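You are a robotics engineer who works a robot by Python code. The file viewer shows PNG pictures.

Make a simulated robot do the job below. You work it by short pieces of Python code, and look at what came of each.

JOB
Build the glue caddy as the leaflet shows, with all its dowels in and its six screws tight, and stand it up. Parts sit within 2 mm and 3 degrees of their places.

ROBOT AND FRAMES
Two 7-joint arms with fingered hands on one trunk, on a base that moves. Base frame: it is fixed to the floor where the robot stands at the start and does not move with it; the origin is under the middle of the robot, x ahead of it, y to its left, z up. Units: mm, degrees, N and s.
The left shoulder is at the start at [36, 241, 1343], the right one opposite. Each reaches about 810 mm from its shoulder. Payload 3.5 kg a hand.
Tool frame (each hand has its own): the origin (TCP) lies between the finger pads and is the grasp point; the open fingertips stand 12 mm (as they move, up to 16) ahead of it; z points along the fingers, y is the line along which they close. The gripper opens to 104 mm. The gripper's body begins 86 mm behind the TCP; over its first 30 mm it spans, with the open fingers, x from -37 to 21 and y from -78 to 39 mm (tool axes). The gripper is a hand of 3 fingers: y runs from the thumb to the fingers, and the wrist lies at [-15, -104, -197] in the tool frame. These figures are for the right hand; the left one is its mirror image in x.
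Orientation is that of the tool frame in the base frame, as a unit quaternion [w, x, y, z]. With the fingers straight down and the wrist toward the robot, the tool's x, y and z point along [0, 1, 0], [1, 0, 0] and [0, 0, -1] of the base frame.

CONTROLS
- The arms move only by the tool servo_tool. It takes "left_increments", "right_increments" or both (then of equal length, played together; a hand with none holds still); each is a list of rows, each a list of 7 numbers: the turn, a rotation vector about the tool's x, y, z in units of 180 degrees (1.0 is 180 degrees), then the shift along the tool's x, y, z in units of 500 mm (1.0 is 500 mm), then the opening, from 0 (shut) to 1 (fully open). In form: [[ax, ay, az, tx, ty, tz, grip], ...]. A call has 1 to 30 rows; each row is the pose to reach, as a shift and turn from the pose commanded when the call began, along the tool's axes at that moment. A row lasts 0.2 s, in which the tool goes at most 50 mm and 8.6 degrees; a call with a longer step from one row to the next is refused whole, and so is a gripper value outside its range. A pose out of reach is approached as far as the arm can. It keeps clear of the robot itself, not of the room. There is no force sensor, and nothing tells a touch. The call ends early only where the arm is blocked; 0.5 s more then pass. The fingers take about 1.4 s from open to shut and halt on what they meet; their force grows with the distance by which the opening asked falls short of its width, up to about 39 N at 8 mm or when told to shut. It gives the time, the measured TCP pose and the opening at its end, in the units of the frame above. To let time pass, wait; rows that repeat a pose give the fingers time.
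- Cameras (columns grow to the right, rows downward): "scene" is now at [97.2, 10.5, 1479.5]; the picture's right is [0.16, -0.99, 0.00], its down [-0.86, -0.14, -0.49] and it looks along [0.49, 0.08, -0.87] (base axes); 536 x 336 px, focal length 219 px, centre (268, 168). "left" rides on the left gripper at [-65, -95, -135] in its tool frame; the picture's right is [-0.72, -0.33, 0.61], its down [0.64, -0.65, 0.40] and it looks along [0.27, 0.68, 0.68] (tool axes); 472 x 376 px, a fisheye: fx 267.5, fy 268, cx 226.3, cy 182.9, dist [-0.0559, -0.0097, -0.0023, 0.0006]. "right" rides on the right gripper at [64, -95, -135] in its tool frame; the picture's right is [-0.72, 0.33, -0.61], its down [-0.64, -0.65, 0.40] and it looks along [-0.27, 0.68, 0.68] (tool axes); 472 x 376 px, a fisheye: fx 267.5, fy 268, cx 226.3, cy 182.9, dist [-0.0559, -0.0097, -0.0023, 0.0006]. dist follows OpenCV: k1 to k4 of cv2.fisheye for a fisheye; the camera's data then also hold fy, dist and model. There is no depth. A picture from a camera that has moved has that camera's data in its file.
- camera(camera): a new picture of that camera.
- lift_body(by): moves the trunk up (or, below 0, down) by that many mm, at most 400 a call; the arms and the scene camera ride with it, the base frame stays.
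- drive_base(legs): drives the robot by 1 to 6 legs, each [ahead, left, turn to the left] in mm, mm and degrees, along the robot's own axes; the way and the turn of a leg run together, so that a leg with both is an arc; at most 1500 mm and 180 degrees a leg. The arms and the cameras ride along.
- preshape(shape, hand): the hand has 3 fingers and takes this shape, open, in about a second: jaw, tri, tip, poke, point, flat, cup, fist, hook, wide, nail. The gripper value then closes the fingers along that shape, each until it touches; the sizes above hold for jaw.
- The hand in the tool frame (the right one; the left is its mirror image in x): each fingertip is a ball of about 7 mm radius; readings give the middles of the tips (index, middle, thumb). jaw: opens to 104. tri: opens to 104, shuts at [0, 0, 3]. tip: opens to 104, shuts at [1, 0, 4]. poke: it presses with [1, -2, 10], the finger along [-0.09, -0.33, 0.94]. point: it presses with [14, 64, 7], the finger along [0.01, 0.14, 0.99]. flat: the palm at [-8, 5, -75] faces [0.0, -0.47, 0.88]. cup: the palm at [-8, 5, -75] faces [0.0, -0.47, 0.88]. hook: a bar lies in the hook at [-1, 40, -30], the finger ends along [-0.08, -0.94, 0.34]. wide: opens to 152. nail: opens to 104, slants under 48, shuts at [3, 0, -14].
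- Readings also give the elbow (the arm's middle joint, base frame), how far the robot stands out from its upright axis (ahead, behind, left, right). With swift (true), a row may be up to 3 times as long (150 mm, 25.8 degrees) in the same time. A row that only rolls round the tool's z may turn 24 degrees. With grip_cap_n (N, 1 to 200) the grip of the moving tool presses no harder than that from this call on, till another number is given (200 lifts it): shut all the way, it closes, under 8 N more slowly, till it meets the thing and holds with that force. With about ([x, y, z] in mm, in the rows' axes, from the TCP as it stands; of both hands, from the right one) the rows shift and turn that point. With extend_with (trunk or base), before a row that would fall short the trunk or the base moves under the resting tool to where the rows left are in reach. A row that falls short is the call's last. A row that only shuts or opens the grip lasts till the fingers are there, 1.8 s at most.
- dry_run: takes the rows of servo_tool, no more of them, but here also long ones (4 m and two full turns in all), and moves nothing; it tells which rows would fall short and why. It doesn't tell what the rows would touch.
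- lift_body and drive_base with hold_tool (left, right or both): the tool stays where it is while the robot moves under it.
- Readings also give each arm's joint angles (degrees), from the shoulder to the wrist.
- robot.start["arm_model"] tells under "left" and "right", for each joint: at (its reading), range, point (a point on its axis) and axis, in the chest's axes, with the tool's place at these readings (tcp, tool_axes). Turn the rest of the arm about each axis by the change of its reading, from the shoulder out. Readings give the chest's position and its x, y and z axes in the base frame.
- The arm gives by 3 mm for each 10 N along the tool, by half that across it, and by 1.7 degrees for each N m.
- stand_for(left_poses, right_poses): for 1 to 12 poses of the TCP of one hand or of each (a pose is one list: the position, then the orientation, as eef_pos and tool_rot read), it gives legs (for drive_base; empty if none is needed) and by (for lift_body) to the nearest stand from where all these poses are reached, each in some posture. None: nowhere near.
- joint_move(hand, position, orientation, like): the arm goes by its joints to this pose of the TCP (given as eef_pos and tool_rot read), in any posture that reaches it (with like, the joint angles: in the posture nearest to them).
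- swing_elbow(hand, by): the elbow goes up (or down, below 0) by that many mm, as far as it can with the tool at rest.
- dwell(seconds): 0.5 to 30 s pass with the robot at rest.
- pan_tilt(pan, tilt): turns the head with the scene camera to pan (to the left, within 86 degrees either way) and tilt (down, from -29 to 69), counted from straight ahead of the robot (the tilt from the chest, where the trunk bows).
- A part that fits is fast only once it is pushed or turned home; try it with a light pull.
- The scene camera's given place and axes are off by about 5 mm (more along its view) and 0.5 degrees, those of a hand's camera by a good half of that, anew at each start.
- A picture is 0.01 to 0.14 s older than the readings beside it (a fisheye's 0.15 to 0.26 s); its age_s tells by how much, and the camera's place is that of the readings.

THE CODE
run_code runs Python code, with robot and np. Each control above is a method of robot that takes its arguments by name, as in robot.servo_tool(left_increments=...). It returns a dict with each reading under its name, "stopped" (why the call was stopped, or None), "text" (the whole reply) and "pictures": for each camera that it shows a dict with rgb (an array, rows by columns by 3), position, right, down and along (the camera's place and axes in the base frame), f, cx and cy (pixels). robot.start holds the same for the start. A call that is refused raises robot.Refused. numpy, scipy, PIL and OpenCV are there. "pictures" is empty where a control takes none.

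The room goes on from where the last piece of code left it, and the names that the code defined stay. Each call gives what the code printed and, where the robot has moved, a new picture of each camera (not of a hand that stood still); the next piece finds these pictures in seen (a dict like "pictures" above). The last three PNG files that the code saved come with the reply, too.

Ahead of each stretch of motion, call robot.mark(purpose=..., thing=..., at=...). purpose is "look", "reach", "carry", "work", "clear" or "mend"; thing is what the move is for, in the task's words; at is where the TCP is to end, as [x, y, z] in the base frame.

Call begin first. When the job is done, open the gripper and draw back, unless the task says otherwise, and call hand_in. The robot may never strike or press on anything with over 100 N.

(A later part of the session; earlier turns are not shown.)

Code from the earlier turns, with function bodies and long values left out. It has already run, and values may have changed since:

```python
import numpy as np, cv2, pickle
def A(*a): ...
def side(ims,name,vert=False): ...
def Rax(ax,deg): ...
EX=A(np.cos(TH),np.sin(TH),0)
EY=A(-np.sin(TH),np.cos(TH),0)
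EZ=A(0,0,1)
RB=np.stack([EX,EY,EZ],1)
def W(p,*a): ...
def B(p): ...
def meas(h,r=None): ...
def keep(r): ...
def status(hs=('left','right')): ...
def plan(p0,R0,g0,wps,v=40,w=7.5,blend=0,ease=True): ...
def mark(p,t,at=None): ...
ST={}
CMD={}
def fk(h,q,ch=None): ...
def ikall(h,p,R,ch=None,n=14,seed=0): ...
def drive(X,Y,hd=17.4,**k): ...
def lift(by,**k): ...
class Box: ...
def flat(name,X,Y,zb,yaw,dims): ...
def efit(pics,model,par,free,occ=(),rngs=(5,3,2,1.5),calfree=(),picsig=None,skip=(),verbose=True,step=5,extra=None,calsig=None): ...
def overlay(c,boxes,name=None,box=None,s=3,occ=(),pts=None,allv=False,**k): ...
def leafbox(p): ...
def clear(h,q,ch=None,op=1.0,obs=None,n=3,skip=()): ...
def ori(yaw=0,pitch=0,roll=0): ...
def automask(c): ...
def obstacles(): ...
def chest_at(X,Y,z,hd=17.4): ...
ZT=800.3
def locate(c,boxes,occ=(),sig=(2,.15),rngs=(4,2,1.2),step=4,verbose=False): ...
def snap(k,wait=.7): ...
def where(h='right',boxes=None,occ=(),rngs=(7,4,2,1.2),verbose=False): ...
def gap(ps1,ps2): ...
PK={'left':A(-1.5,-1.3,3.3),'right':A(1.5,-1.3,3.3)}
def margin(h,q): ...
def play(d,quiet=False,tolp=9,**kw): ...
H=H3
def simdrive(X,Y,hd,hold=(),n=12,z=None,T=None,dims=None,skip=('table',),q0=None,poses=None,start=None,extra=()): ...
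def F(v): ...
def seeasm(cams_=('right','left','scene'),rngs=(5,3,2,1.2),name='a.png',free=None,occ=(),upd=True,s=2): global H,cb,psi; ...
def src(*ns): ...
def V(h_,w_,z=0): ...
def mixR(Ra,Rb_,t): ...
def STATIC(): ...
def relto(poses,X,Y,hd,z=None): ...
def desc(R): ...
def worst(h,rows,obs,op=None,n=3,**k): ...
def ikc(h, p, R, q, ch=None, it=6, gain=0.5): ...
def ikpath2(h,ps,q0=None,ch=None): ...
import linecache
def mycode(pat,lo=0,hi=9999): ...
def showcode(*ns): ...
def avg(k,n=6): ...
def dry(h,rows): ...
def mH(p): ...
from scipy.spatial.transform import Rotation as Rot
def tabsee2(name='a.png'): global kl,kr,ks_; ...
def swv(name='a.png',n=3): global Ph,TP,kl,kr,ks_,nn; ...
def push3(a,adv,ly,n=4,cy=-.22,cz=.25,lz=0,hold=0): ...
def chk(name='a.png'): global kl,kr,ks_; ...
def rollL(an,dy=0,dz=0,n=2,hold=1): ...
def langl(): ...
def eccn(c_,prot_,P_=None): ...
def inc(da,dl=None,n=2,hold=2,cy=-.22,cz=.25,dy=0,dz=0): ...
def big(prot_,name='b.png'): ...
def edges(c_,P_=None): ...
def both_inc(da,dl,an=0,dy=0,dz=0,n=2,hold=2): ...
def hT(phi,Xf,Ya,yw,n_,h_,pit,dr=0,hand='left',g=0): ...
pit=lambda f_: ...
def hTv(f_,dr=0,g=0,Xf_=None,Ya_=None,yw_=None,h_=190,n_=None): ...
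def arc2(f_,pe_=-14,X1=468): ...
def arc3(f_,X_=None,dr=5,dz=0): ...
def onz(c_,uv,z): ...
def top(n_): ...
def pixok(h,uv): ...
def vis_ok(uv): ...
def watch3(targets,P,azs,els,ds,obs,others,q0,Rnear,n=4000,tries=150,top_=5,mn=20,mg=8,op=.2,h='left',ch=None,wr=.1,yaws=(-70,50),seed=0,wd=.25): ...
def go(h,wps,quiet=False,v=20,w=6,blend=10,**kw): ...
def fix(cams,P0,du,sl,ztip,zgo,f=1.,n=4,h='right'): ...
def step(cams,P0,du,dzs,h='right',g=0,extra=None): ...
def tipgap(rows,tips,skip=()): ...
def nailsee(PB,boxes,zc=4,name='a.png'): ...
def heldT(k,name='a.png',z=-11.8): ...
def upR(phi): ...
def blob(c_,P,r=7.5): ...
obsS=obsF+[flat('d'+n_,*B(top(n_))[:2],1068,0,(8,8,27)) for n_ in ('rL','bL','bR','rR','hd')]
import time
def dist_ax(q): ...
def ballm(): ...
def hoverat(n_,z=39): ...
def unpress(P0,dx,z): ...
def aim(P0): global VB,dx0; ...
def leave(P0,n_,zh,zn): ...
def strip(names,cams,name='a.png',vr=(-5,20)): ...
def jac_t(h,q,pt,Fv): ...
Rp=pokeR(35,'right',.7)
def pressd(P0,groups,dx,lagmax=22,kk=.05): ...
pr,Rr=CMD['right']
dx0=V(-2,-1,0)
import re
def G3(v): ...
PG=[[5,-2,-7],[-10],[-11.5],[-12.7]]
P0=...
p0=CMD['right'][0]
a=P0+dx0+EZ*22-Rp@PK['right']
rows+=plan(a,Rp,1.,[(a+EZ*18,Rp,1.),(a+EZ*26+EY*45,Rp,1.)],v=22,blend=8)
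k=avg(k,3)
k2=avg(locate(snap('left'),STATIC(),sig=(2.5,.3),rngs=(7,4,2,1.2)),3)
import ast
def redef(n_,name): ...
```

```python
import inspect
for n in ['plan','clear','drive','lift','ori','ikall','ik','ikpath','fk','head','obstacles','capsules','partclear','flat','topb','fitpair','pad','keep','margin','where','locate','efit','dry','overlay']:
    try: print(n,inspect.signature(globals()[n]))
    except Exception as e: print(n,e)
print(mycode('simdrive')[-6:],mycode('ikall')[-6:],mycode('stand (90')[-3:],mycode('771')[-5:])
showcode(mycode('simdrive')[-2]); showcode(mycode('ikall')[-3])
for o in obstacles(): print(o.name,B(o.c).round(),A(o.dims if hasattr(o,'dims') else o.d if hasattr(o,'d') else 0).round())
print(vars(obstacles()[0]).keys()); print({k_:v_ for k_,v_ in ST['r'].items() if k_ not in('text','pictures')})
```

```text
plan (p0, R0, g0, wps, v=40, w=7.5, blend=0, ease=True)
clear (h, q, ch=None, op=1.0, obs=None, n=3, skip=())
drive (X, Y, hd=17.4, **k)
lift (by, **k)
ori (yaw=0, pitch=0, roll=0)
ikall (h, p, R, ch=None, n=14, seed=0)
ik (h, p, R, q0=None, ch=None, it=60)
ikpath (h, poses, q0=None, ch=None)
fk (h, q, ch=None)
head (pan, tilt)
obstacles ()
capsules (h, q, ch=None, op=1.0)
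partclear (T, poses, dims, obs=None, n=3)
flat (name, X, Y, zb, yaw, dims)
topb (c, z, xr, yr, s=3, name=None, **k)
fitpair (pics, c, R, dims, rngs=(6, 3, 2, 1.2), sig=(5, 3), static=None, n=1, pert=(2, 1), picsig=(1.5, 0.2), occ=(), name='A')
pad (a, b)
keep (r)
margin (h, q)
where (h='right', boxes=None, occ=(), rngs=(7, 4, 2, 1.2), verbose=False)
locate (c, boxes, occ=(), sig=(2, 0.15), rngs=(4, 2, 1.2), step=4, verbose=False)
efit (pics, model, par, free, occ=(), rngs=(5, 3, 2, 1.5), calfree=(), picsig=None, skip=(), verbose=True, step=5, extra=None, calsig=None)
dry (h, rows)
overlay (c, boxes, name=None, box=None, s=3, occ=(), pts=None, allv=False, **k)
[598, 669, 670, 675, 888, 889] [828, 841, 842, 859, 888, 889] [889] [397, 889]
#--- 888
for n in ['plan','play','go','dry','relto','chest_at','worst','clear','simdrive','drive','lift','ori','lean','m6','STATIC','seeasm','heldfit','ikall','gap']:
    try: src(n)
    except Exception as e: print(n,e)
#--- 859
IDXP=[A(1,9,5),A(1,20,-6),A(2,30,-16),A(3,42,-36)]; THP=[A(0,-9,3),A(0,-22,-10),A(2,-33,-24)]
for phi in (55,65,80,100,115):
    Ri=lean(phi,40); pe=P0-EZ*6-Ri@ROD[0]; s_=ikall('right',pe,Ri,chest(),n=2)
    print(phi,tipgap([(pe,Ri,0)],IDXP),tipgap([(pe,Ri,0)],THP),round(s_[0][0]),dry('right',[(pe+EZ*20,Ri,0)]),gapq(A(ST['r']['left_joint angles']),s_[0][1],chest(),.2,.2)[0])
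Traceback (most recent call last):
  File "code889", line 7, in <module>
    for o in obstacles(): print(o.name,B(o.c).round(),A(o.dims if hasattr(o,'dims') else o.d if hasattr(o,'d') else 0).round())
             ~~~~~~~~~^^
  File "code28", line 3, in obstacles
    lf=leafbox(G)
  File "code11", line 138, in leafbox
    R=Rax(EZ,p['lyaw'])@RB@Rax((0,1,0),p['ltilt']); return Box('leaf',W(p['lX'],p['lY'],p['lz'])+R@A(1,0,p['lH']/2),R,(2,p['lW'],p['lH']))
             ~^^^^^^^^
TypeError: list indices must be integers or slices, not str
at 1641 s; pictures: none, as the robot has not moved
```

```python
G=dict(H); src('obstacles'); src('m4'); print({k_:round(float(H[k_]),1) for k_ in ('lX','lY','lz','lyaw','ltilt','lH','lW','BX','BY','Ba')})
print(vars(obsS[0]).keys())
for o,o2 in zip(obstacles(),obsS): print(o.name,B(o.c).round(),o2.name,B(o2.c).round(),[A(v_).round() for k_,v_ in vars(o2).items() if k_ not in('name','c','R') and np.size(v_)==3][:1])
print([ (o.name,B(o.c).round()) for o in obsS[10:12]])
print({k_:v_ for k_,v_ in ST['r'].items() if k_ not in('text','pictures')})
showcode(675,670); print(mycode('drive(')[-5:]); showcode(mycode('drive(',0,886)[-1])
```

```text
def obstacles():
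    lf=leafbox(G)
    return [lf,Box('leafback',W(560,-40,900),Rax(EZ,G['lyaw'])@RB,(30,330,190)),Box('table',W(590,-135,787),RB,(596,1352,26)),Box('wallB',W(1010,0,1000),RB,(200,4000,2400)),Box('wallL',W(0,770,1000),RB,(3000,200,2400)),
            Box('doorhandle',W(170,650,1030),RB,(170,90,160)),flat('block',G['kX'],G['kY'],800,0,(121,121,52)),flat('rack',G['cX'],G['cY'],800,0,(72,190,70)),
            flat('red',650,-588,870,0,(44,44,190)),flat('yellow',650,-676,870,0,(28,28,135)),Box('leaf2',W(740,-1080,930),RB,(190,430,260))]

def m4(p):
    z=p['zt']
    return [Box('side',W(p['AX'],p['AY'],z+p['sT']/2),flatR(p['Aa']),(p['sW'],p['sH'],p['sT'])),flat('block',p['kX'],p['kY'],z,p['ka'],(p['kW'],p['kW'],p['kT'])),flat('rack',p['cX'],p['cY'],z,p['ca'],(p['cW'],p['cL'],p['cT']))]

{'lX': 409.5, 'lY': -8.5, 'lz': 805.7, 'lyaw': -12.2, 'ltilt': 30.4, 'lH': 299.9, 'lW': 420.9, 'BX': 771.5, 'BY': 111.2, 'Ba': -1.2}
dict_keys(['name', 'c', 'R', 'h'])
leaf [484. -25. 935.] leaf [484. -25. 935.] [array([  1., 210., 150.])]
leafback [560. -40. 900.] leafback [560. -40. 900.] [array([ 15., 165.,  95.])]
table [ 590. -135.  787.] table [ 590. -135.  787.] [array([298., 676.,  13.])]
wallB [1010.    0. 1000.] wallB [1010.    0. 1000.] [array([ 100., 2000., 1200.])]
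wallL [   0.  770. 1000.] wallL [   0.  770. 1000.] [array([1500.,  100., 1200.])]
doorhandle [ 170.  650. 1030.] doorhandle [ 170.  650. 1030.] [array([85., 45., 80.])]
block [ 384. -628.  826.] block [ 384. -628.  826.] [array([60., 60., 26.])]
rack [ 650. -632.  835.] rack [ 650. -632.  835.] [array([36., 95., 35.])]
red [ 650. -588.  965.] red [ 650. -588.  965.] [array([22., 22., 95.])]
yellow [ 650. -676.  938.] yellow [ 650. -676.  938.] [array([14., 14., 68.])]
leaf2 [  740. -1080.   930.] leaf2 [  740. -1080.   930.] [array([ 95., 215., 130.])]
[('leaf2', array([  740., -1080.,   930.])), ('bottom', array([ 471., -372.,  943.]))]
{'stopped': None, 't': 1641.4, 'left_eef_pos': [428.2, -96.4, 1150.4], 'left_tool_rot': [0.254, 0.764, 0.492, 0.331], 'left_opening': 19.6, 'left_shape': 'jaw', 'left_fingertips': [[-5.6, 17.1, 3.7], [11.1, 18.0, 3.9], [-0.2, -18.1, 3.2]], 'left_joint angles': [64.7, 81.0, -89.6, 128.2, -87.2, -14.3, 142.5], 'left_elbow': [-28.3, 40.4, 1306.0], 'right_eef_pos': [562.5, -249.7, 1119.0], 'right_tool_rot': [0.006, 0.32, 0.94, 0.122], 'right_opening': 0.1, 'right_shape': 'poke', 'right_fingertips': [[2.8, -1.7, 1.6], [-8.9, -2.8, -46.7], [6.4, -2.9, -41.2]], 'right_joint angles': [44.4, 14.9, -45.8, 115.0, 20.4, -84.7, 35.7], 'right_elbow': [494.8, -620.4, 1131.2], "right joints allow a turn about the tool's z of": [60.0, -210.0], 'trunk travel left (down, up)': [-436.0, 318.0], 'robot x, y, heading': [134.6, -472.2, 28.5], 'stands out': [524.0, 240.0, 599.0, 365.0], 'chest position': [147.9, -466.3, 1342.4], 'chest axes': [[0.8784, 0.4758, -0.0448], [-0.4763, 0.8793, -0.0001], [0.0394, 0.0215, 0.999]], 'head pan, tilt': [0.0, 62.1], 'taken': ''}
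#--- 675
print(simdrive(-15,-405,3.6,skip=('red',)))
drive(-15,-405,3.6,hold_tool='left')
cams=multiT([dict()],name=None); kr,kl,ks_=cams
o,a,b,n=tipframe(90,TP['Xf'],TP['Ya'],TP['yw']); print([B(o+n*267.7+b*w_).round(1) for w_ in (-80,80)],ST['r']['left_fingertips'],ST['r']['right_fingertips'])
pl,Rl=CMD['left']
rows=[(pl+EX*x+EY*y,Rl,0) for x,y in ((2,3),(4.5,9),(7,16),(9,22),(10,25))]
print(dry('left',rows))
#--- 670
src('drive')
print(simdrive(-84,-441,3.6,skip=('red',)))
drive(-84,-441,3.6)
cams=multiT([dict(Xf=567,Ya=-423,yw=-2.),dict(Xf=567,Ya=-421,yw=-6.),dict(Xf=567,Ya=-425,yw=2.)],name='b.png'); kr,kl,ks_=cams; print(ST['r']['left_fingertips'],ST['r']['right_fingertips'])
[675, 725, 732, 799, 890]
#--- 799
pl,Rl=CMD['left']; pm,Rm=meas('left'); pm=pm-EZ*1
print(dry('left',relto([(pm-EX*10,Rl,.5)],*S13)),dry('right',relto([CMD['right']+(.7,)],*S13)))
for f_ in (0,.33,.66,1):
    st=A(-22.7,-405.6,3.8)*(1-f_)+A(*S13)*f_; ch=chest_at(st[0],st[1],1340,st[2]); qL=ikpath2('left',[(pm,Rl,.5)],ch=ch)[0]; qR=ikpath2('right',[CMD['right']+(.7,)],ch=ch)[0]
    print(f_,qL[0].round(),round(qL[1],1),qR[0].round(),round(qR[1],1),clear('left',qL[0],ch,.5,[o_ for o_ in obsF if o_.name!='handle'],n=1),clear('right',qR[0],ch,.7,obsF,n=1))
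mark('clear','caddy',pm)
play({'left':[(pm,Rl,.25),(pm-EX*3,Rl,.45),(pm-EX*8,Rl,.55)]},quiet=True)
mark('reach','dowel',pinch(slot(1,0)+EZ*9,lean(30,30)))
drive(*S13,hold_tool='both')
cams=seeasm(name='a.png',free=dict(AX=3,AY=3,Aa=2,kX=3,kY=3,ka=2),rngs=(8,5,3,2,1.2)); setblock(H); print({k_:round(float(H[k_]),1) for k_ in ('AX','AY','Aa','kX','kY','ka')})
at 1641 s; pictures: none, as the robot has not moved
```

```python
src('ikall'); 
OB=[o for o in obsS if o.name not in('table',)]
FTL=A(2.7,58.7,3.8)
def hookp(X,Y,yaw,z=810.5,pitch=-11): R=ori(yaw,pitch); return W(X,Y,z)-R@FTL,R,1.
t0=time.time(); res=[]
for X in (100,140):
  for Y in (100,180,260):
    for hd in (-10,5,17.4):
      for z in (1100,1200):
        ch=chest_at(X,Y,z,hd); out=[]
        for ps in (hookp(771,-1,-75),hookp(771,235,-65),hookp(859,345,0)):
            s_=ikall('left',ps[0],ps[1],ch,n=2)
            if not s_: out.append((-99,-99,'')); continue
            best=max(((min(s[0],25),)+tuple(clear('left',s[1],ch,1.,OB,n=1)[0]) for s in s_[:2]),key=lambda t:min(t[0]*3,t[1]))
            out.append((round(best[0]),round(best[1]),best[2]+'-'+best[3]))
        res.append((min(min(o[0]*3,o[1]) for o in out),X,Y,hd,z,out))
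for r_ in sorted(res,key=lambda r:-r[0])[:14]: print(r_)
print(time.time()-t0); print(res[8:14])
```

```text
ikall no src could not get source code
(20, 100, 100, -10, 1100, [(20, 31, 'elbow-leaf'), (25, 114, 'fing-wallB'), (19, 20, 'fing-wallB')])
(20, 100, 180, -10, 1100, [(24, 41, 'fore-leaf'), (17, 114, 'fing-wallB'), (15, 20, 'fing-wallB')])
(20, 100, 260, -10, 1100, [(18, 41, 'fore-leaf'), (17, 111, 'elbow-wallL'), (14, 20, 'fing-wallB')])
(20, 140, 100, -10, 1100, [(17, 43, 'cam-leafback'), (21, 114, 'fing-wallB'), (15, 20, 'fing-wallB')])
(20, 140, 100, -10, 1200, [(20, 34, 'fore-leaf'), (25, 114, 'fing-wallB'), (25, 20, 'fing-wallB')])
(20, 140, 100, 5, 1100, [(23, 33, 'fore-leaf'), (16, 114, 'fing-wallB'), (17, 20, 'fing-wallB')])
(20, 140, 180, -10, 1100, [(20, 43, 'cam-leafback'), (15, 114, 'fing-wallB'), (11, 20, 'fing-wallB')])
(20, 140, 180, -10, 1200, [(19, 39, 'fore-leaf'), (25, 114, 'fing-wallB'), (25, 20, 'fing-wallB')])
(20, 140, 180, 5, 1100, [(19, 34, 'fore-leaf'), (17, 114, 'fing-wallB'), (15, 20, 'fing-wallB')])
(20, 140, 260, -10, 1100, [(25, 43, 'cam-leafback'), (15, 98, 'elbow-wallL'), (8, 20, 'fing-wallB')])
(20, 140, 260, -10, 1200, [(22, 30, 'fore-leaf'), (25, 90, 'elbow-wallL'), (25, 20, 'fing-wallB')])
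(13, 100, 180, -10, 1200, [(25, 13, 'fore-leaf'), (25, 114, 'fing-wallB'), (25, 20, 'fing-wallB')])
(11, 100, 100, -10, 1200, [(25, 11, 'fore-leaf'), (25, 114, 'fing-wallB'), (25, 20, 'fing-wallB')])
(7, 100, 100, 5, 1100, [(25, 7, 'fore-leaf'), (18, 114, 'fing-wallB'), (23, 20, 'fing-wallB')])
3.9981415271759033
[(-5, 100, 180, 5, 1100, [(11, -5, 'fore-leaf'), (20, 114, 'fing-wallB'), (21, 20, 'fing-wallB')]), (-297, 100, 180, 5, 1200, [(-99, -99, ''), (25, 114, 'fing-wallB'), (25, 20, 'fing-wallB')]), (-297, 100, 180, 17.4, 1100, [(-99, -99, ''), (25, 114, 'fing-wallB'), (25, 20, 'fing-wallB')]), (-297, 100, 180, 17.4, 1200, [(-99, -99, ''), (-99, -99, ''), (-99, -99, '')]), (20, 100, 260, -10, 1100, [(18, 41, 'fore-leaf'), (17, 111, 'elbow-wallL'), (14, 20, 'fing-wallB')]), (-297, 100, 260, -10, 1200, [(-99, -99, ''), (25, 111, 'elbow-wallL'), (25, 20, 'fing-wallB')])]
at 1641 s; pictures: none, as the robot has not moved
```

```python
CORN=A([[105,80],[105,-80],[-105,80],[-105,-80.]])
def wrench(v):
    u=np.c_[v[0]-v[2]*CORN[:,1],v[1]+v[2]*CORN[:,0]]; u/=np.linalg.norm(u,axis=1)[:,None]; return u.sum(0),(CORN[:,0]*u[:,1]-CORN[:,1]*u[:,0]).sum()
from scipy.optimize import brentq
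def slip(kap,s):
    def f(b): F_,M=wrench((np.cos(b),np.sin(b),kap)); return M-(-105*F_[1]-s*F_[0])
    return brentq(f,-1.1,1.1)
def pushpath(X,Y,hd,segs,s=-35,ds=10):
    out=[(X,Y,hd)]
    for L_,dh in segs:
        n=max(1,int(round(L_/ds))); kap=np.radians(dh)/L_; b=slip(kap,s)
        for i in range(n):
            a=np.radians(hd+dh/n/2)+b; X+=L_/n*np.cos(a); Y+=L_/n*np.sin(a); hd+=dh/n; out.append((X,Y,hd))
    return out
def pusher(X,Y,hd,s=-35,back=111.5,z=810.5,roll=0,pitch=-11):
    a=np.radians(hd); ex=A(np.cos(a),np.sin(a)); ey=A(-ex[1],ex[0]); q=A(X,Y)-ex*back+ey*s
    R=Rax(W(*ex,0),roll)@ori(hd-180,pitch); return W(q[0],q[1],z)-R@FTL,R,1.
def corners(X,Y,hd): a=np.radians(hd); return A(X,Y)+CORN@A([[np.cos(a),np.sin(a)],[-np.sin(a),np.cos(a)]])
PP=pushpath(771.5,111.2,88.8,[(60,0),(330,91.2),(300,0)]); print(np.degrees([slip(0,-35),slip(np.radians(91.2)/330,-35)]))
for i in range(0,len(PP),6): c=corners(*PP[i]); print(A(PP[i]).round(),c.min(0).round(),c.max(0).round())
print(A(PP[-1]).round(), B(pusher(*PP[0],roll=15)[1][:,2]).round(2))
OB=[o for o in obsS if o.name not in('table','wallB')]+[Box('wallB',W(997.5,0,1000),RB,(200,4000,2400))]
res=[]
for X,Y,hd,z in [(X,Y,hd,z) for X in (100,125) for Y in (120,190,260) for hd in (-12,0) for z in (1100,1170)]:
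  ch=chest_at(X,Y,z,hd)
  for rl in (0,-15):
    ps=[pusher(*p_,roll=rl*max(0,1-i/8)) for i,p_ in enumerate(PP[:49:4])]; s_=ikall('left',*ps[0][:2],ch,n=2)
    for s in s_[:1]:
        rr=ikpath2('left',ps,s[1],ch); cl_=min(clear('left',r_[0],ch,1.,OB,n=1)[0] for r_ in rr)
        res.append((round(min(min(margin('left',r_[0]) for r_ in rr)*3,cl_[0])-10*max(r_[1] for r_ in rr)),X,Y,hd,z,rl,cl_,rr[0][0].round().astype(int).tolist(),rr[-1][0].round().astype(int).tolist()))
for r_ in sorted(res,key=lambda r:-r[0])[:10]: print(r_)
```

```text
[ 18.43 -19.29]
[772. 111.  89.] [689.   5.] [854. 218.]
[754. 169.  89.] [672.  62.] [836. 275.]
[766. 227. 105.] [661. 104.] [871. 349.]
[762. 287. 122.] [638. 155.] [885. 418.]
[740. 342. 139.] [609. 213.] [872. 472.]
[704. 390. 155.] [575. 273.] [833. 507.]
[656. 425. 172.] [540. 331.] [771. 519.]
[600. 427. 180.] [495. 347.] [705. 507.]
[543. 408. 180.] [438. 328.] [648. 488.]
[486. 389. 180.] [381. 309.] [591. 469.]
[429. 370. 180.] [324. 290.] [534. 450.]
[372. 351. 180.] [267. 271.] [477. 431.]
[343. 342. 180.] [-0.25  0.2  -0.95]
(20, 100, 120, -12, 1170, -15, (21, 'fing', 'wallB'), [62, 32, -42, 64, 60, -68, -50], [37, 114, -77, 124, 40, -28, 82])
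(20, 125, 120, -12, 1100, -15, (21, 'fing', 'wallB'), [63, 37, -37, 84, 59, -80, -39], [53, 130, -81, 135, 59, -30, 62])
(19, 100, 120, -12, 1100, -15, (21, 'fing', 'wallB'), [66, 35, -38, 76, 60, -79, -44], [55, 126, -79, 130, 64, -33, 58])
(19, 125, 120, -12, 1170, -15, (21, 'fing', 'wallB'), [58, 34, -42, 73, 58, -69, -44], [40, 116, -83, 128, 32, -28, 88])
(16, 100, 120, -12, 1100, 0, (18, 'fing', 'wallB'), [76, 27, -36, 51, 66, -88, -53], [54, 126, -79, 130, 64, -33, 58])
(14, 125, 120, -12, 1100, 0, (16, 'wrist', 'wallB'), [70, 30, -35, 63, 67, -89, -47], [53, 130, -81, 135, 59, -30, 62])
(5, 100, 120, -12, 1170, 0, (6, 'fore', 'leaf'), [75, 20, -39, 28, 67, -76, -67], [37, 114, -77, 124, 40, -28, 82])
(5, 100, 120, 0, 1100, -15, (7, 'elbow', 'wallL'), [78, 15, -48, 54, 60, -74, -52], [40, 107, -51, 127, 64, -47, 58])
(3, 125, 120, 0, 1100, 0, (5, 'elbow', 'wallL'), [85, 7, -44, 31, 66, -83, -60], [45, 110, -59, 132, 61, -46, 61])
(3, 125, 120, 0, 1100, -15, (5, 'elbow', 'wallL'), [74, 19, -48, 65, 59, -76, -45], [45, 110, -58, 132, 61, -46, 61])
at 1641 s; pictures: none, as the robot has not moved
```

```python
SB=(120,120,-12); ZB=1165; chB=chest_at(SB[0],SB[1],ZB,SB[2]); chB0=chest_at(SB[0],SB[1],1342,SB[2]); DZ=1342-ZB
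PP=pushpath(771.5,111.2,88.8,[(70,0),(330,91.2),(300,0)])
h0=pusher(*PP[0],back=125,roll=-15); Rh_=Rax(EZ,18)@h0[1]
pre=(W(745,135,985),Rh_,1.)
q_=ikall('left',*pre[:2],chB,n=2)[0][1]; print('pre',q_.round(),clear('left',q_,chB,1.,OB))
ps=plan(*pre,[(h0[0]+EZ*60,h0[1],1.),h0],v=25,blend=15); print(worst('left',ps,OB,q0=q_,ch=chB))
preH=(pre[0]+EZ*DZ,pre[1],1.); q1=ikc('left',*preH[:2],q_,chB0); print('high',q1[0].round(),q1[1],clear('left',q1[0],chB0,1.,OB))
tl=relto([preH],*SB)[0]; print('now-frame',B(tl[0]).round(),desc(tl[1]))
pl,Rl=CMD['left']; rowsL=plan(pl,Rl,.2,[(pl+EZ*50+EY*40,mixR(Rl,tl[1],.25),.4),tl],v=22,w=6,blend=20)
rr=ikpath2('left',rowsL); print(len(rowsL),dry('left',rowsL),worst('left',rowsL,OB)); print(A([r_[0] for r_ in rr[::2]]).round())
x,y,h_=ST['r']['robot x, y, heading']
pr,Rr=CMD['right']
for off,yw,pt in (((400,-230,1330),20,50),((420,-200,1320),25,45),((380,-260,1340),15,60)):
    pk=(A(x,y,0)+Rax(EZ,h_)@A(off),ori(11+yw,pt),1.); rowsR=plan(pr,Rr,1.,[(pr+EZ*60-EY*20,mixR(Rr,pk[1],.2),1.),pk],v=28,w=6,blend=20); rq=ikpath2('right',rowsR)
    print(len(rowsR),dry('right',rowsR),rq[-1][0].round(),worst('right',rowsR,OB),gap(rowsL,rowsR),'after',clear('right',rq[-1][0],chB,.3,OB,n=2),B(fk('right',rq[-1][0],chB)[0]).round())
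```

```text
pre [  54.   36.  -14.  105.   49. -107.  -22.] [(33, 'cam', 'leaf'), (66, 'fore', 'leaf'), (80, 'palm', 'leaf')]
(np.float64(0.2), 10, [(23, 'fore', 'leaf'), (25, 'cam', 'leaf'), (43, 'elbow', 'leaf')])
high [ 58.  41. -29.  93.  54. -95. -21.] 0.0003783828087843098 [(115, 'fing', 'wallB'), (131, 'palm', 'wallB'), (145, 'wrist', 'wallB')]
now-frame [ 453.  -74. 1162.] y az -30 el -11 | z az 94 tilt 19
13 ok (np.float64(0.1), 1, [(103, 'fing', 'leaf'), (124, 'thumb', 'railL'), (135, 'fing', 'drL')])
[[  55.   82.  -76.  129.  -72.   -9.  129.]
 [ 112.   84. -123.  131.   33.   -8.   35.]
 [ 109.   82. -111.  127.   71.  -22.    3.]
 [  88.   76.  -84.  120.   77.  -40.   -2.]
 [  70.   66.  -58.  111.   75.  -61.   -7.]
 [  79.   59.  -66.   99.   75.  -71.   -9.]
 [  82.   56.  -69.   94.   74.  -74.  -11.]]
14 ('8, 9, 10, 11, 12, 13, 14 ', 'joint 4 at its end (1 is at the shoulder)') [ 151.   96. -132.  143.   50.  -30.   50.] (np.float64(27.1), 1, [(46, 'thumb', 'dbR'), (47, 'thumb', 'drR'), (57, 'fing', 'dbR')]) (162, 0, 'fing', 'palm') after [(44, 'thumb', 'railL'), (46, 'palm', 'dhd')] [ 404. -317. 1111.]
13 ('9, 10, 11, 12, 13 ', 'joint 4 at its end (1 is at the shoulder)') [ 48.  80. -28. 143.  47. -42.  52.] (np.float64(14.1), 1, [(45, 'thumb', 'dbR'), (46, 'thumb', 'drR'), (57, 'fing', 'dbR')]) (162, 0, 'fing', 'palm') after [(29, 'thumb', 'railL'), (32, 'fing', 'drL')] [ 430. -288. 1098.]
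15 ('7, 8, 9, 10, 11, 12, 13, 14, 15 ', 'joint 4 at its end (1 is at the shoulder)') [  48.   -9.   52.  143.   57. -114.  -27.] (np.float64(40.4), 1, [(46, 'thumb', 'dbR'), (47, 'thumb', 'drR'), (57, 'fing', 'dbR')]) (162, 0, 'fing', 'palm') after [(28, 'thumb', 'dhd'), (30, 'palm', 'dhd')] [ 372. -347. 1119.]
at 1641 s; pictures: scene
```

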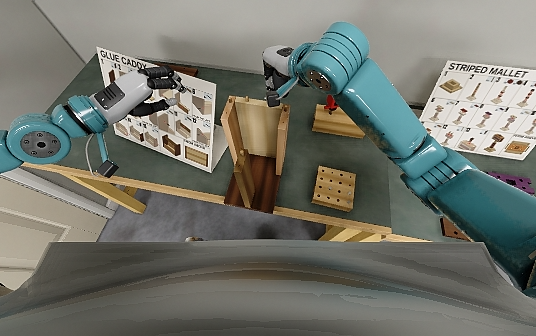

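```python
best=[]
for off in ((520,-200,1350),(560,-200,1350),(560,-300,1350),(600,-150,1350),(520,-380,1350),(600,-250,1350)):
  for yw,pt in ((25,45),(10,60),(30,65)):
    pk=(A(x,y,0)+Rax(EZ,h_)@A(off),ori(11+yw,pt),1.); rowsR=plan(pr,Rr,1.,[(pr+EZ*60-EY*20+EX*10,mixR(Rr,pk[1],.2),1.),pk],v=30,w=6.5,blend=20); rq=ikpath2('right',rowsR)
    Q=Rax(EZ,SB[2]-h_); pn=W(SB[0],SB[1],0)+Q@(pk[0]-A(x,y,0))-EZ*DZ; qa=ikc('right',pn,Q@pk[1],rq[-1][0],chB)
    best.append((round(min(margin('right',qa[0]),min(margin('right',r_[0]) for r_ in rq))),off,yw,pt,len(rowsR),qa[0].round().tolist(),clear('right',qa[0],chB,.3,OB,n=1),B(pn).round().tolist(),rowsR))
best.sort(key=lambda b:-b[0])
for b in best[:7]: print(b[:-1])
qa=A(ST['r']['left_joint angles']); qb=ikc('left',*tl[:2],q1[0])[0]; print(qb.round())
for f_ in np.linspace(0,1,7): q=qa+(qb-qa)*f_; print(B(fk('left',q)[0]).round(),clear('left',q,None,.2,OB,n=1))
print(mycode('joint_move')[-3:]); 
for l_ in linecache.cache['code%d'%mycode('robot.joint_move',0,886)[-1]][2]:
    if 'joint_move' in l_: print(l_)
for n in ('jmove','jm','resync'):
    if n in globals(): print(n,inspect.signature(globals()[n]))
```

```text
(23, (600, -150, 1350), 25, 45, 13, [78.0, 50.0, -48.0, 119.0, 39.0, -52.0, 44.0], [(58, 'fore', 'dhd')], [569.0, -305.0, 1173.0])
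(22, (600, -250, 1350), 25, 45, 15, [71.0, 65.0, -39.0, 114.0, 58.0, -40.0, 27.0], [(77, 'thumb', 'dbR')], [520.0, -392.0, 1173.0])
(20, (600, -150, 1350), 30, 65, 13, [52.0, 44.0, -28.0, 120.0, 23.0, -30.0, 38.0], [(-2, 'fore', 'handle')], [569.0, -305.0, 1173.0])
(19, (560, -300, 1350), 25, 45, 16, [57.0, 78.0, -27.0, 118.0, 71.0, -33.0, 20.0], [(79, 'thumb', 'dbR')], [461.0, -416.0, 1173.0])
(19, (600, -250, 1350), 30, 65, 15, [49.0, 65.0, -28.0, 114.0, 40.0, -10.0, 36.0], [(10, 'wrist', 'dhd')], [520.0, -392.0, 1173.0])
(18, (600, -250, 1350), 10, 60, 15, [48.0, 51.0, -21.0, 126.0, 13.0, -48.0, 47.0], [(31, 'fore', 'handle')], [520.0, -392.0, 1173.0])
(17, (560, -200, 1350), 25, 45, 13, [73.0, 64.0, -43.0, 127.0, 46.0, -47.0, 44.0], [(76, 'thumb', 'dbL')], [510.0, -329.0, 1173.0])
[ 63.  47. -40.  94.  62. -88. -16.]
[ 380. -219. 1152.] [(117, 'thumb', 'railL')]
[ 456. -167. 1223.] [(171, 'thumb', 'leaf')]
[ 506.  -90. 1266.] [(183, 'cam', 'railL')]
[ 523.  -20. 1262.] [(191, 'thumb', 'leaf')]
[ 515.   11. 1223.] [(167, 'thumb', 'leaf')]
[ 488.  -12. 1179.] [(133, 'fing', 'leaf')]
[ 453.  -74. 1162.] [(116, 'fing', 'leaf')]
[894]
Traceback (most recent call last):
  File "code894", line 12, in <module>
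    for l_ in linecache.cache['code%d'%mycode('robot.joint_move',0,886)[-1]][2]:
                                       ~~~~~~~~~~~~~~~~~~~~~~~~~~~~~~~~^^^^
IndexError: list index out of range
at 1641 s; pictures: none, as the robot has not moved
```

```python
def quat(R): q=Rot.from_matrix(R).as_quat(); return [q[3],q[0],q[1],q[2]]
def jmove(h,p,R,q):
    keep(robot.joint_move(hand=h,position=[float(v) for v in p],orientation=[float(v) for v in quat(R)],like=[float(v) for v in q])); CMD[h]=(A(p),R); print(h,'off',(meas(h)[0]-p).round(1),ST['r'][h+'_joint angles'],ST['r']['stopped'])
pk=(A(x,y,0)+Rax(EZ,h_)@A(580,-300,1360),ori(11+25,40),1.); rowsR=plan(pr,Rr,1.,[(pr+EZ*60-EY*20+EX*10,mixR(Rr,pk[1],.2),1.),pk],v=32,w=6.5,blend=20)
assert dry('right',rowsR)=='ok'
mark('clear','dowel',pk[0]); play({'right':rowsR},quiet=True)
mark('reach','side panel',h0[0]); jmove('left',tl[0],tl[1],qb)
w_=simdrive(*SB,extra=[o for o in obsS if o.name in('bottom','railL','railR','handle')]); print(w_)
assert w_>20
drive(*SB); status()
print(B(CMD['left'][0]),B(meas('left')[0]),B(meas('right')[0]))
```

```text
left off [1.4 0.7 0.8] [63.3, 47.3, -39.9, 93.3, 61.8, -88.7, -16.9] None
left (97, 'fing', 'leaf', 0.25) part (999,) ik 0 margin 999 end [ 746.  134. 1161.]
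right (171, 'elbow', 'handle', 1.0) part (999,) ik 0 margin 999 end [ 478. -427. 1358.]
97
left bench [ 751.14   95.87 1163.3 ] off [0. 0. 0.] ang [0. 0. 0.] open 19.6 q [63.3, 47.4, -39.9, 93.4, 61.7, -88.6, -16.7] elbow [ 558.  364. 1254.]
right bench [ 470.35 -459.06 1357.6 ] off [0. 0. 0.] ang [0. 0. 0.] open 0.1 q [54.6, 44.5, -8.5, 101.8, 63.8, -65.3, -0.7] elbow [  88. -403. 1231.]
t 1652.4 robot bench [127.03  94.02] head -13.4 chest z 1343.7 stopped None
left bench [ 751.14   95.87 1163.3 ] off [0. 0. 0.] ang [0. 0. 0.] open 19.6 q [63.3, 47.4, -39.9, 93.4, 61.7, -88.6, -16.7] elbow [ 558.  364. 1254.]
right bench [ 470.35 -459.06 1357.6 ] off [0. 0. 0.] ang [0. 0. 0.] open 0.1 q [54.6, 44.5, -8.5, 101.8, 63.8, -65.3, -0.7] elbow [  88. -403. 1231.]
t 1652.4 robot bench [127.03  94.02] head -13.4 chest z 1343.7 stopped None
[ 751.14   95.87 1163.3 ] [ 751.14   95.87 1163.3 ] [ 470.35 -459.06 1357.6 ]
at 1652 s; pictures: scene, right, left
```

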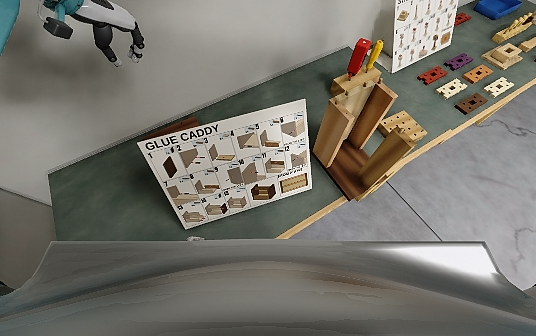

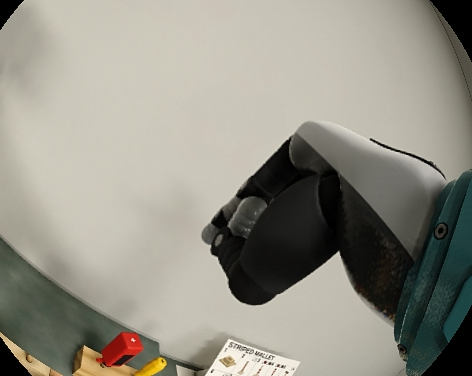

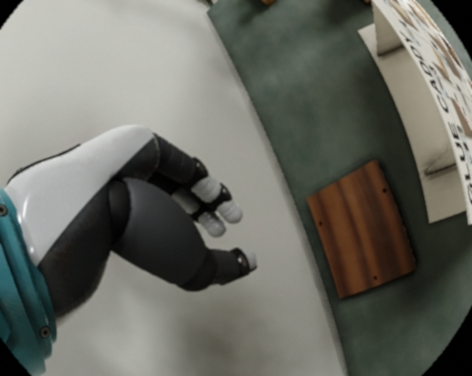

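```python
def mB(p): return [flat('B',p['X'],p['Y'],ZT,p['a'],(210,160,18))]
LEAF=leafbox(H)
def fitB(X,Y,a,cams_=('left','scene'),rngs=(8,4,2),name='a.png',sig=(15,15,8)):
    pics=[automask(snap(c_)) if c_=='left' else snap(c_) for c_ in cams_]
    pp,_,cams=efit(pics,mB,dict(X=X,Y=Y,a=a),dict(X=sig[0],Y=sig[1],a=sig[2]),occ=[LEAF],rngs=rngs,picsig=(1,.1),verbose=False)
    if name: side([overlay(c_,mB(pp)+[LEAF],s=2,gamma=.8) for c_ in cams],name)
    return (pp['X'],pp['Y'],pp['a']),cams
PBn,cams=fitB(771.5,111.2,88.8); print(A(PBn).round(1))
b_=B(A(*ST['r']['robot x, y, heading'][:2],0)); SB=(b_[0],b_[1],ST['r']['robot x, y, heading'][2]); chB=chest_at(SB[0],SB[1],ZB,SB[2])
pl,Rl=CMD['left']; q0=A(ST['r']['left_joint angles'])
for dz in (0,60,120,178):
    q=ikc('left',pl-EZ*dz,Rl,q0,chB); print(dz,q[0].round(),round(q[1],1),clear('left',q[0],chB,.2,OB,n=2))
qr=ikc('right',CMD['right'][0]-EZ*178,CMD['right'][1],A(ST['r']['right_joint angles']),chB); print(qr[0].round(),clear('right',qr[0],chB,.3,OB,n=2))
for rl in (-15,-8):
    h0=pusher(*PP[0],back=125,roll=rl)
    ps=plan(pl-EZ*178,Rl,.2,[(h0[0]+EZ*60,h0[1],1.),h0],v=25,blend=15); q=ikc('left',pl-EZ*178,Rl,q0,chB)[0]; print(rl,worst('left',ps,OB,q0=q,ch=chB))
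    ps=[pusher(*p_,roll=rl*max(0,1-i/8)) for i,p_ in enumerate(PP[:49:4])]; print(worst('left',ps,OB,q0=ikc('left',*h0[:2],q,chB)[0],ch=chB))
```

```text
[772.3 110.1  88.8]
0 [  99.   48.  -47.   91.   77. -106.  -11.] 0.0 [(118, 'fing', 'wallB'), (125, 'palm', 'wallB')]
60 [  90.   53.  -46.   98.   76. -100.  -10.] 0.0 [(118, 'fing', 'wallB'), (125, 'palm', 'wallB')]
120 [ 81.  56. -47. 103.  73. -92.  -9.] 0.0 [(91, 'cam', 'leaf'), (116, 'palm', 'leaf')]
178 [ 72.  58. -48. 105.  69. -84.  -8.] 0.0 [(40, 'cam', 'leaf'), (87, 'fore', 'leaf')]
[ 57.  59. -12. 112.  70. -58.   9.] [(83, 'thumb', 'drR'), (96, 'thumb', 'dbR')]
-15 (np.float64(0.0), 32, [(36, 'cam', 'leaf'), (47, 'fore', 'leaf'), (61, 'cam', 'leafback')])
(np.float64(0.1), 21, [(25, 'fing', 'wallB'), (48, 'palm', 'wallB'), (55, 'fore', 'leaf')])
-8 (np.float64(0.0), 32, [(39, 'cam', 'leaf'), (46, 'wrist', 'wallB'), (51, 'fore', 'leaf')])
(np.float64(0.1), 21, [(24, 'fing', 'wallB'), (44, 'palm', 'wallB'), (47, 'wrist', 'wallB')])
at 1652 s; pictures: none, as the robot has not moved
```

```python
PP=pushpath(*PBn,[(70,0),(330,91.2),(300,0)]); h0=pusher(*PP[0],back=124,roll=-8)
mark('reach','side panel',h0[0])
lift(-178)
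pl,Rl=CMD['left']; rows=plan(pl,Rl,.2,[(h0[0]+EZ*70,h0[1],1.),(h0[0]+EZ*22,h0[1],1.)],v=28,blend=15)
w_=worst('left',rows,OB); print(w_); assert dry('left',rows)=='ok' and w_[2][0][0]>20
play({'left':rows})
BB=mB(dict(X=PBn[0],Y=PBn[1],a=PBn[2]))
k,p,R=where('left',BB,occ=[LEAF]); VOL=p-meas('left')[0]; print('vis-meas',B(VOL),'tips',B(p+R@A(ST['r']['left_fingertips'][0])),B(p+R@A(ST['r']['left_fingertips'][1])),B(p+R@A(ST['r']['left_fingertips'][2])))
overlay(k,BB+[LEAF],'a.png',s=2,gamma=.8); status()
```

```text
left bench [750.87  97.   985.  ] off [0. 0. 0.] ang [0. 0. 0.] open 19.6 q [61.5, 49.9, -30.4, 105.1, 61.1, -94.0, -13.3] elbow [ 582.  367. 1055.]
right bench [ 470.13 -457.42 1180.  ] off [0. 0. 0.] ang [0. 0. 0.] open 0.1 q [56.0, 53.5, -7.2, 111.7, 67.5, -62.7, 6.9] elbow [  74. -434. 1056.]
t 1655.1 robot bench [127.24  94.37] head -13.4 chest z 1163.9 stopped None
(np.float64(0.1), 22, [(39, 'cam', 'leaf'), (41, 'fore', 'leaf'), (46, 'wrist', 'wallB')])
left bench [804.05  41.98 847.1 ] off [ 2.82 -0.39  0.19] ang [0.05 0.01 0.13] open 98.4 q [61.2, 35.2, -36.8, 69.0, 63.9, -78.3, -47.0] elbow [ 583.  290. 1021.]
t 1657.2 robot bench [127.24  94.37] head -13.4 chest z 1163.8 stopped None
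vis-meas [-0.33  0.29  0.78] tips [798.9  -14.64 832.21] [815.01 -15.17 834.65] [803.03 101.17 858.24]
left bench [804.05  41.98 847.1 ] off [ 2.82 -0.39  0.19] ang [0.05 0.01 0.13] open 98.4 q [61.2, 35.2, -36.8, 69.0, 63.9, -78.3, -47.0] elbow [ 583.  290. 1021.]
right bench [ 470.93 -457.88 1180.6 ] off [ 0.8  -0.46  0.6 ] ang [-0.15  0.03 -0.06] open 0.1 q [56.0, 53.4, -7.2, 111.7, 67.5, -62.7, 6.8] elbow [  74. -434. 1056.]
t 1657.2 robot bench [127.24  94.37] head -13.4 chest z 1163.8 stopped None
at 1657 s; pictures: scene, right, left, a.png
```

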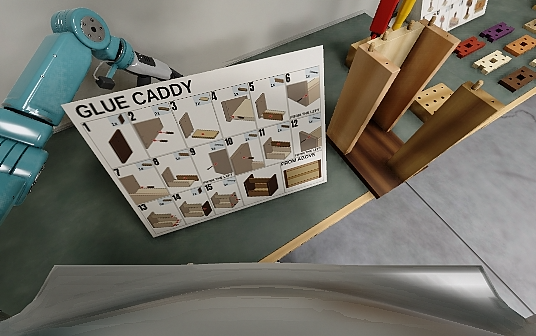

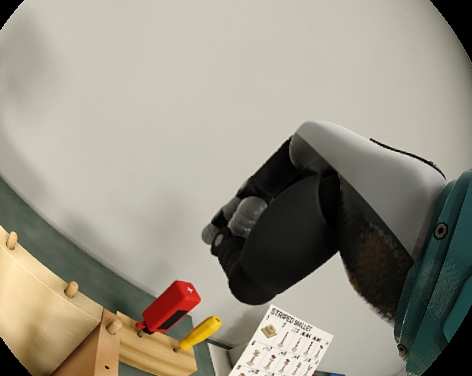

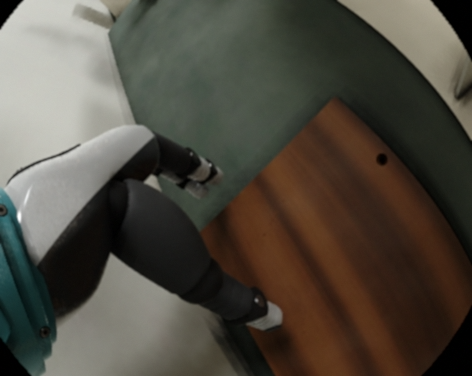

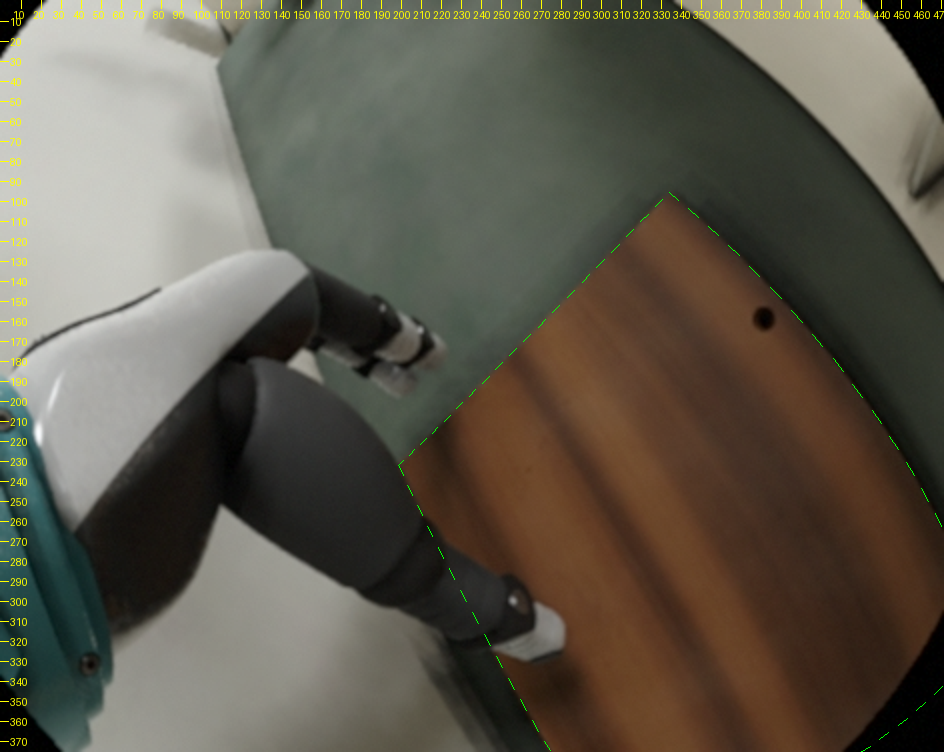

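```python
def pstate(guess):
    P_n,cams=fitB(*guess,cams_=('left',) if guess[1]<300 else ('left','scene'),rngs=(12,8,4,2),name='a.png',sig=(12,12,10))
    p,R=meas('left'); ft=B(p+R@FTL); a=np.radians(P_n[2]); d=ft[:2]-A(P_n[:2]); s=d@A(-np.sin(a),np.cos(a)); bk=-d@A(np.cos(a),np.sin(a))
    print('panel',A(P_n).round(1),'expected',A(guess).round(1),'s',round(s,1),'back',round(bk,1),'tip z',round(ft[2],1)); return P_n,s,bk
def runpush(path,s,rolls,lead=()):
    wps=list(lead)+[pusher(*p_,s=s,roll=r_,z=810.3) for p_,r_ in zip(path,rolls)]
    rows=plan(*CMD['left'],1.,wps,v=16,w=6,blend=4); w_=worst('left',rows,OB); d1=dry('left',rows); print(len(rows),w_,d1)
    assert d1=='ok' and w_[2][0][0]>12
    mark('carry','side panel',rows[-1][0]); play({'left':rows},quiet=True)
PP=pushpath(*PBn,[(70,0),(330,91.2),(300,0)])
lead=[pusher(*PP[0],back=121,roll=-8,z=811.5)]
runpush(PP[0:15:2],-35,[-8,-7,-6,-5,-4,-3,-2,-1],lead)
cur,s,bk=pstate(PP[14]); trav=140
for L_ in (120,140):
    if abs(cur[2]-PP[min(trav//10,len(PP)-1)][2])>14 or abs(bk-112)>6: print('stop'); break
    pth=pushpath(*cur,[(400-trav,180-cur[2]),(300,0)],s=s); n=L_//10; print('to',A(pth[n]).round(),'end of turn',A(pth[(400-trav)//10]).round(),max(corners(*p_)[:,0].max() for p_ in pth).round(),max(corners(*p_)[:,1].max() for p_ in pth).round())
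    runpush(pth[2:n+1:2],s,[0]*20); trav+=L_
    cur,s,bk=pstate(pth[n])
```

```text
14 (np.float64(0.1), 37, [(36, 'wrist', 'wallB'), (41, 'fing', 'wallB'), (42, 'palm', 'wallB')]) ok
panel [759.  242.1 111.5] expected [764.6 245.4 108.2] s -34.7 back 113.0 tip z 810.2
to [718. 353. 143.] end of turn [606. 433. 180.] 876.0 516.0
12 (np.float64(0.2), 39, [(29, 'fing', 'wallB'), (39, 'wrist', 'wallB'), (42, 'palm', 'wallB')]) ok
panel [708.5 340.2 149.2] expected [718.  353.3 143.1] s -39.3 back 115.2 tip z 810.3
to [580. 392. 180.] end of turn [580. 392. 180.] 840.0 480.0
13 (np.float64(0.1), 22, [(32, 'elbow', 'doorhandle'), (34, 'upper', 'doorhandle'), (44, 'fore', 'doorhandle')]) ok
panel [576.6 380.1 185. ] expected [580.1 391.6 180. ] s -39.9 back 118.4 tip z 808.7
at 1670 s; pictures: scene, left
```

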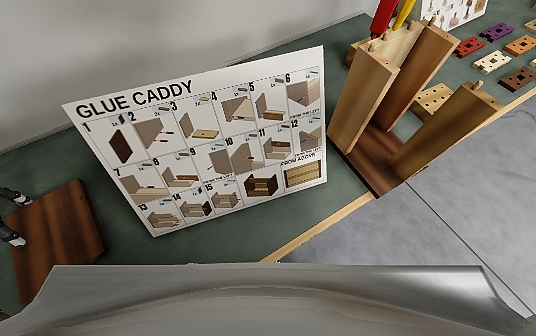

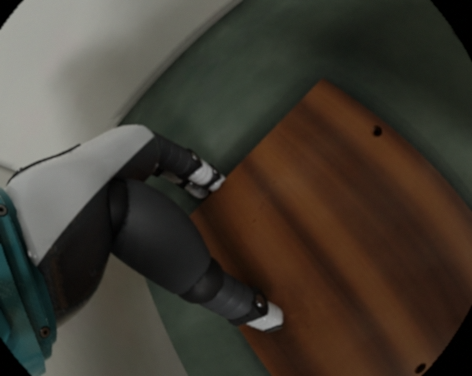

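```python
cur,cams=fitB(*cur,cams_=('left',),rngs=(6,4,2),name='a.png'); p,R=meas('left'); print(A(cur).round(1),B(p+R@FTL),ST['r']['left_joint angles'],B(A(ST['r']['left_elbow'])))
OBT=OB+[Box('table',W(582,-135,787),RB,(610,1352,26))]
def pinchB(X,Y,hd,dep=48,w=30,yw=-25,back=0,dz=0):
    a=np.radians(hd); ex=A(np.cos(a),np.sin(a)); ey=A(-ex[1],ex[0]); q=A(X,Y)+ex*(105-dep)-ey*w; R=ori(hd-180+yw,90)
    return W(q[0],q[1],809.3+dz)-R[:,2]*(3+back),R
END=(312,cur[1]-22,cur[2]); res=[]
for X,Y,hd,z in [(X,Y,hd,z) for X in (-10,-50,-90) for Y in (-40,40,110) for hd in (5,17.4,30) for z in (1164,)]:
    ch=chest_at(X,Y,z,hd)
    ps=[pusher(cur[0]+(END[0]-cur[0])*f_,cur[1]+(END[1]-cur[1])*f_,cur[2],s=0) for f_ in np.linspace(0,1,6)]
    rr=ikpath2('left',ps,None,ch); c1=min(clear('left',r_[0],ch,1.,OB,n=1)[0] for r_ in rr); m1=min(margin('left',r_[0]) for r_ in rr); e1=max(r_[1] for r_ in rr)
    pg=pinchB(*END); pb=pinchB(*END,back=80); ps2=plan(*ps[-1],[(ps[-1][0]+EZ*35,ps[-1][1],1.),(pb[0]+EZ*70+EX*30,mixR(ps[-1][1],pb[1],.65),.7),pb+(.55,),pg+(.55,)],v=40,w=10,blend=15)
    r2=ikpath2('left',ps2,rr[-1][0],ch); c2=min(clear('left',r_[0],ch,.55,OB,n=1)[0] for r_ in r2); m2=min(margin('left',r_[0]) for r_ in r2); e2=max(r_[1] for r_ in r2)
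    res.append((round(min(m1,m2,c1[0]/3,c2[0]/3)-5*(e1+e2)),X,Y,hd,z,round(m1),c1,round(m2),c2,rr[0][0].round().astype(int).tolist(),r2[-1][0].round().astype(int).tolist()))
for r_ in sorted(res,key=lambda r:-r[0])[:8]: print(r_)
```

```text
[576.1 380.7 185.1] [691.1  430.14 808.66] [-43.4, 45.0, 51.4, 121.0, 52.1, -71.3, 25.8] [ 308.79  535.25 1028.2 ]
(-34, -90, 40, 5, 1164, 17, (14, 'elbow', 'doorhandle'), 0, (2, 'upper', 'doorhandle'), [68, 42, -42, 45, 51, -65, 12], [-14, 55, -53, 73, -122, -113, 170])
(-54, -50, 40, 17.4, 1164, 17, (-10, 'elbow', 'doorhandle'), 1, (-21, 'upper', 'doorhandle'), [73, 27, -49, 41, 49, -64, 12], [0, 57, -67, 76, -126, -108, 169])
(-57, -10, 40, 30, 1164, 20, (-11, 'elbow', 'doorhandle'), 1, (-22, 'elbow', 'doorhandle'), [79, 10, -55, 31, 49, -61, 9], [14, 55, -79, 76, -130, -102, 170])
(-74, -50, 40, 5, 1164, 10, (11, 'elbow', 'doorhandle'), 0, (0, 'upper', 'doorhandle'), [58, 51, -40, 65, 52, -68, 21], [-24, 52, -43, 73, -128, -114, 171])
(-93, -90, 40, 17.4, 1164, 16, (2, 'elbow', 'doorhandle'), 0, (-9, 'elbow', 'doorhandle'), [83, 19, -69, 18, 68, -54, 4], [6, 55, -68, 74, -124, -104, 171])
(-112, -10, 40, 17.4, 1164, 10, (-19, 'upper', 'doorhandle'), 0, (-22, 'upper', 'doorhandle'), [65, 36, -48, 63, 48, -70, 22], [-5, 57, -66, 76, -129, -112, 167])
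(-116, -10, 40, 5, 1164, 3, (10, 'elbow', 'doorhandle'), 1, (-5, 'upper', 'doorhandle'), [49, 58, -37, 79, 53, -69, 29], [-33, 47, -34, 74, -135, -114, 171])
(-143, -10, -40, 30, 1164, 19, (57, 'elbow', 'doorhandle'), 1, (55, 'elbow', 'doorhandle'), [84, 15, -76, 21, 77, -53, -3], [35, 59, -111, 71, -113, -114, 171])
at 1672 s; pictures: a.png
```

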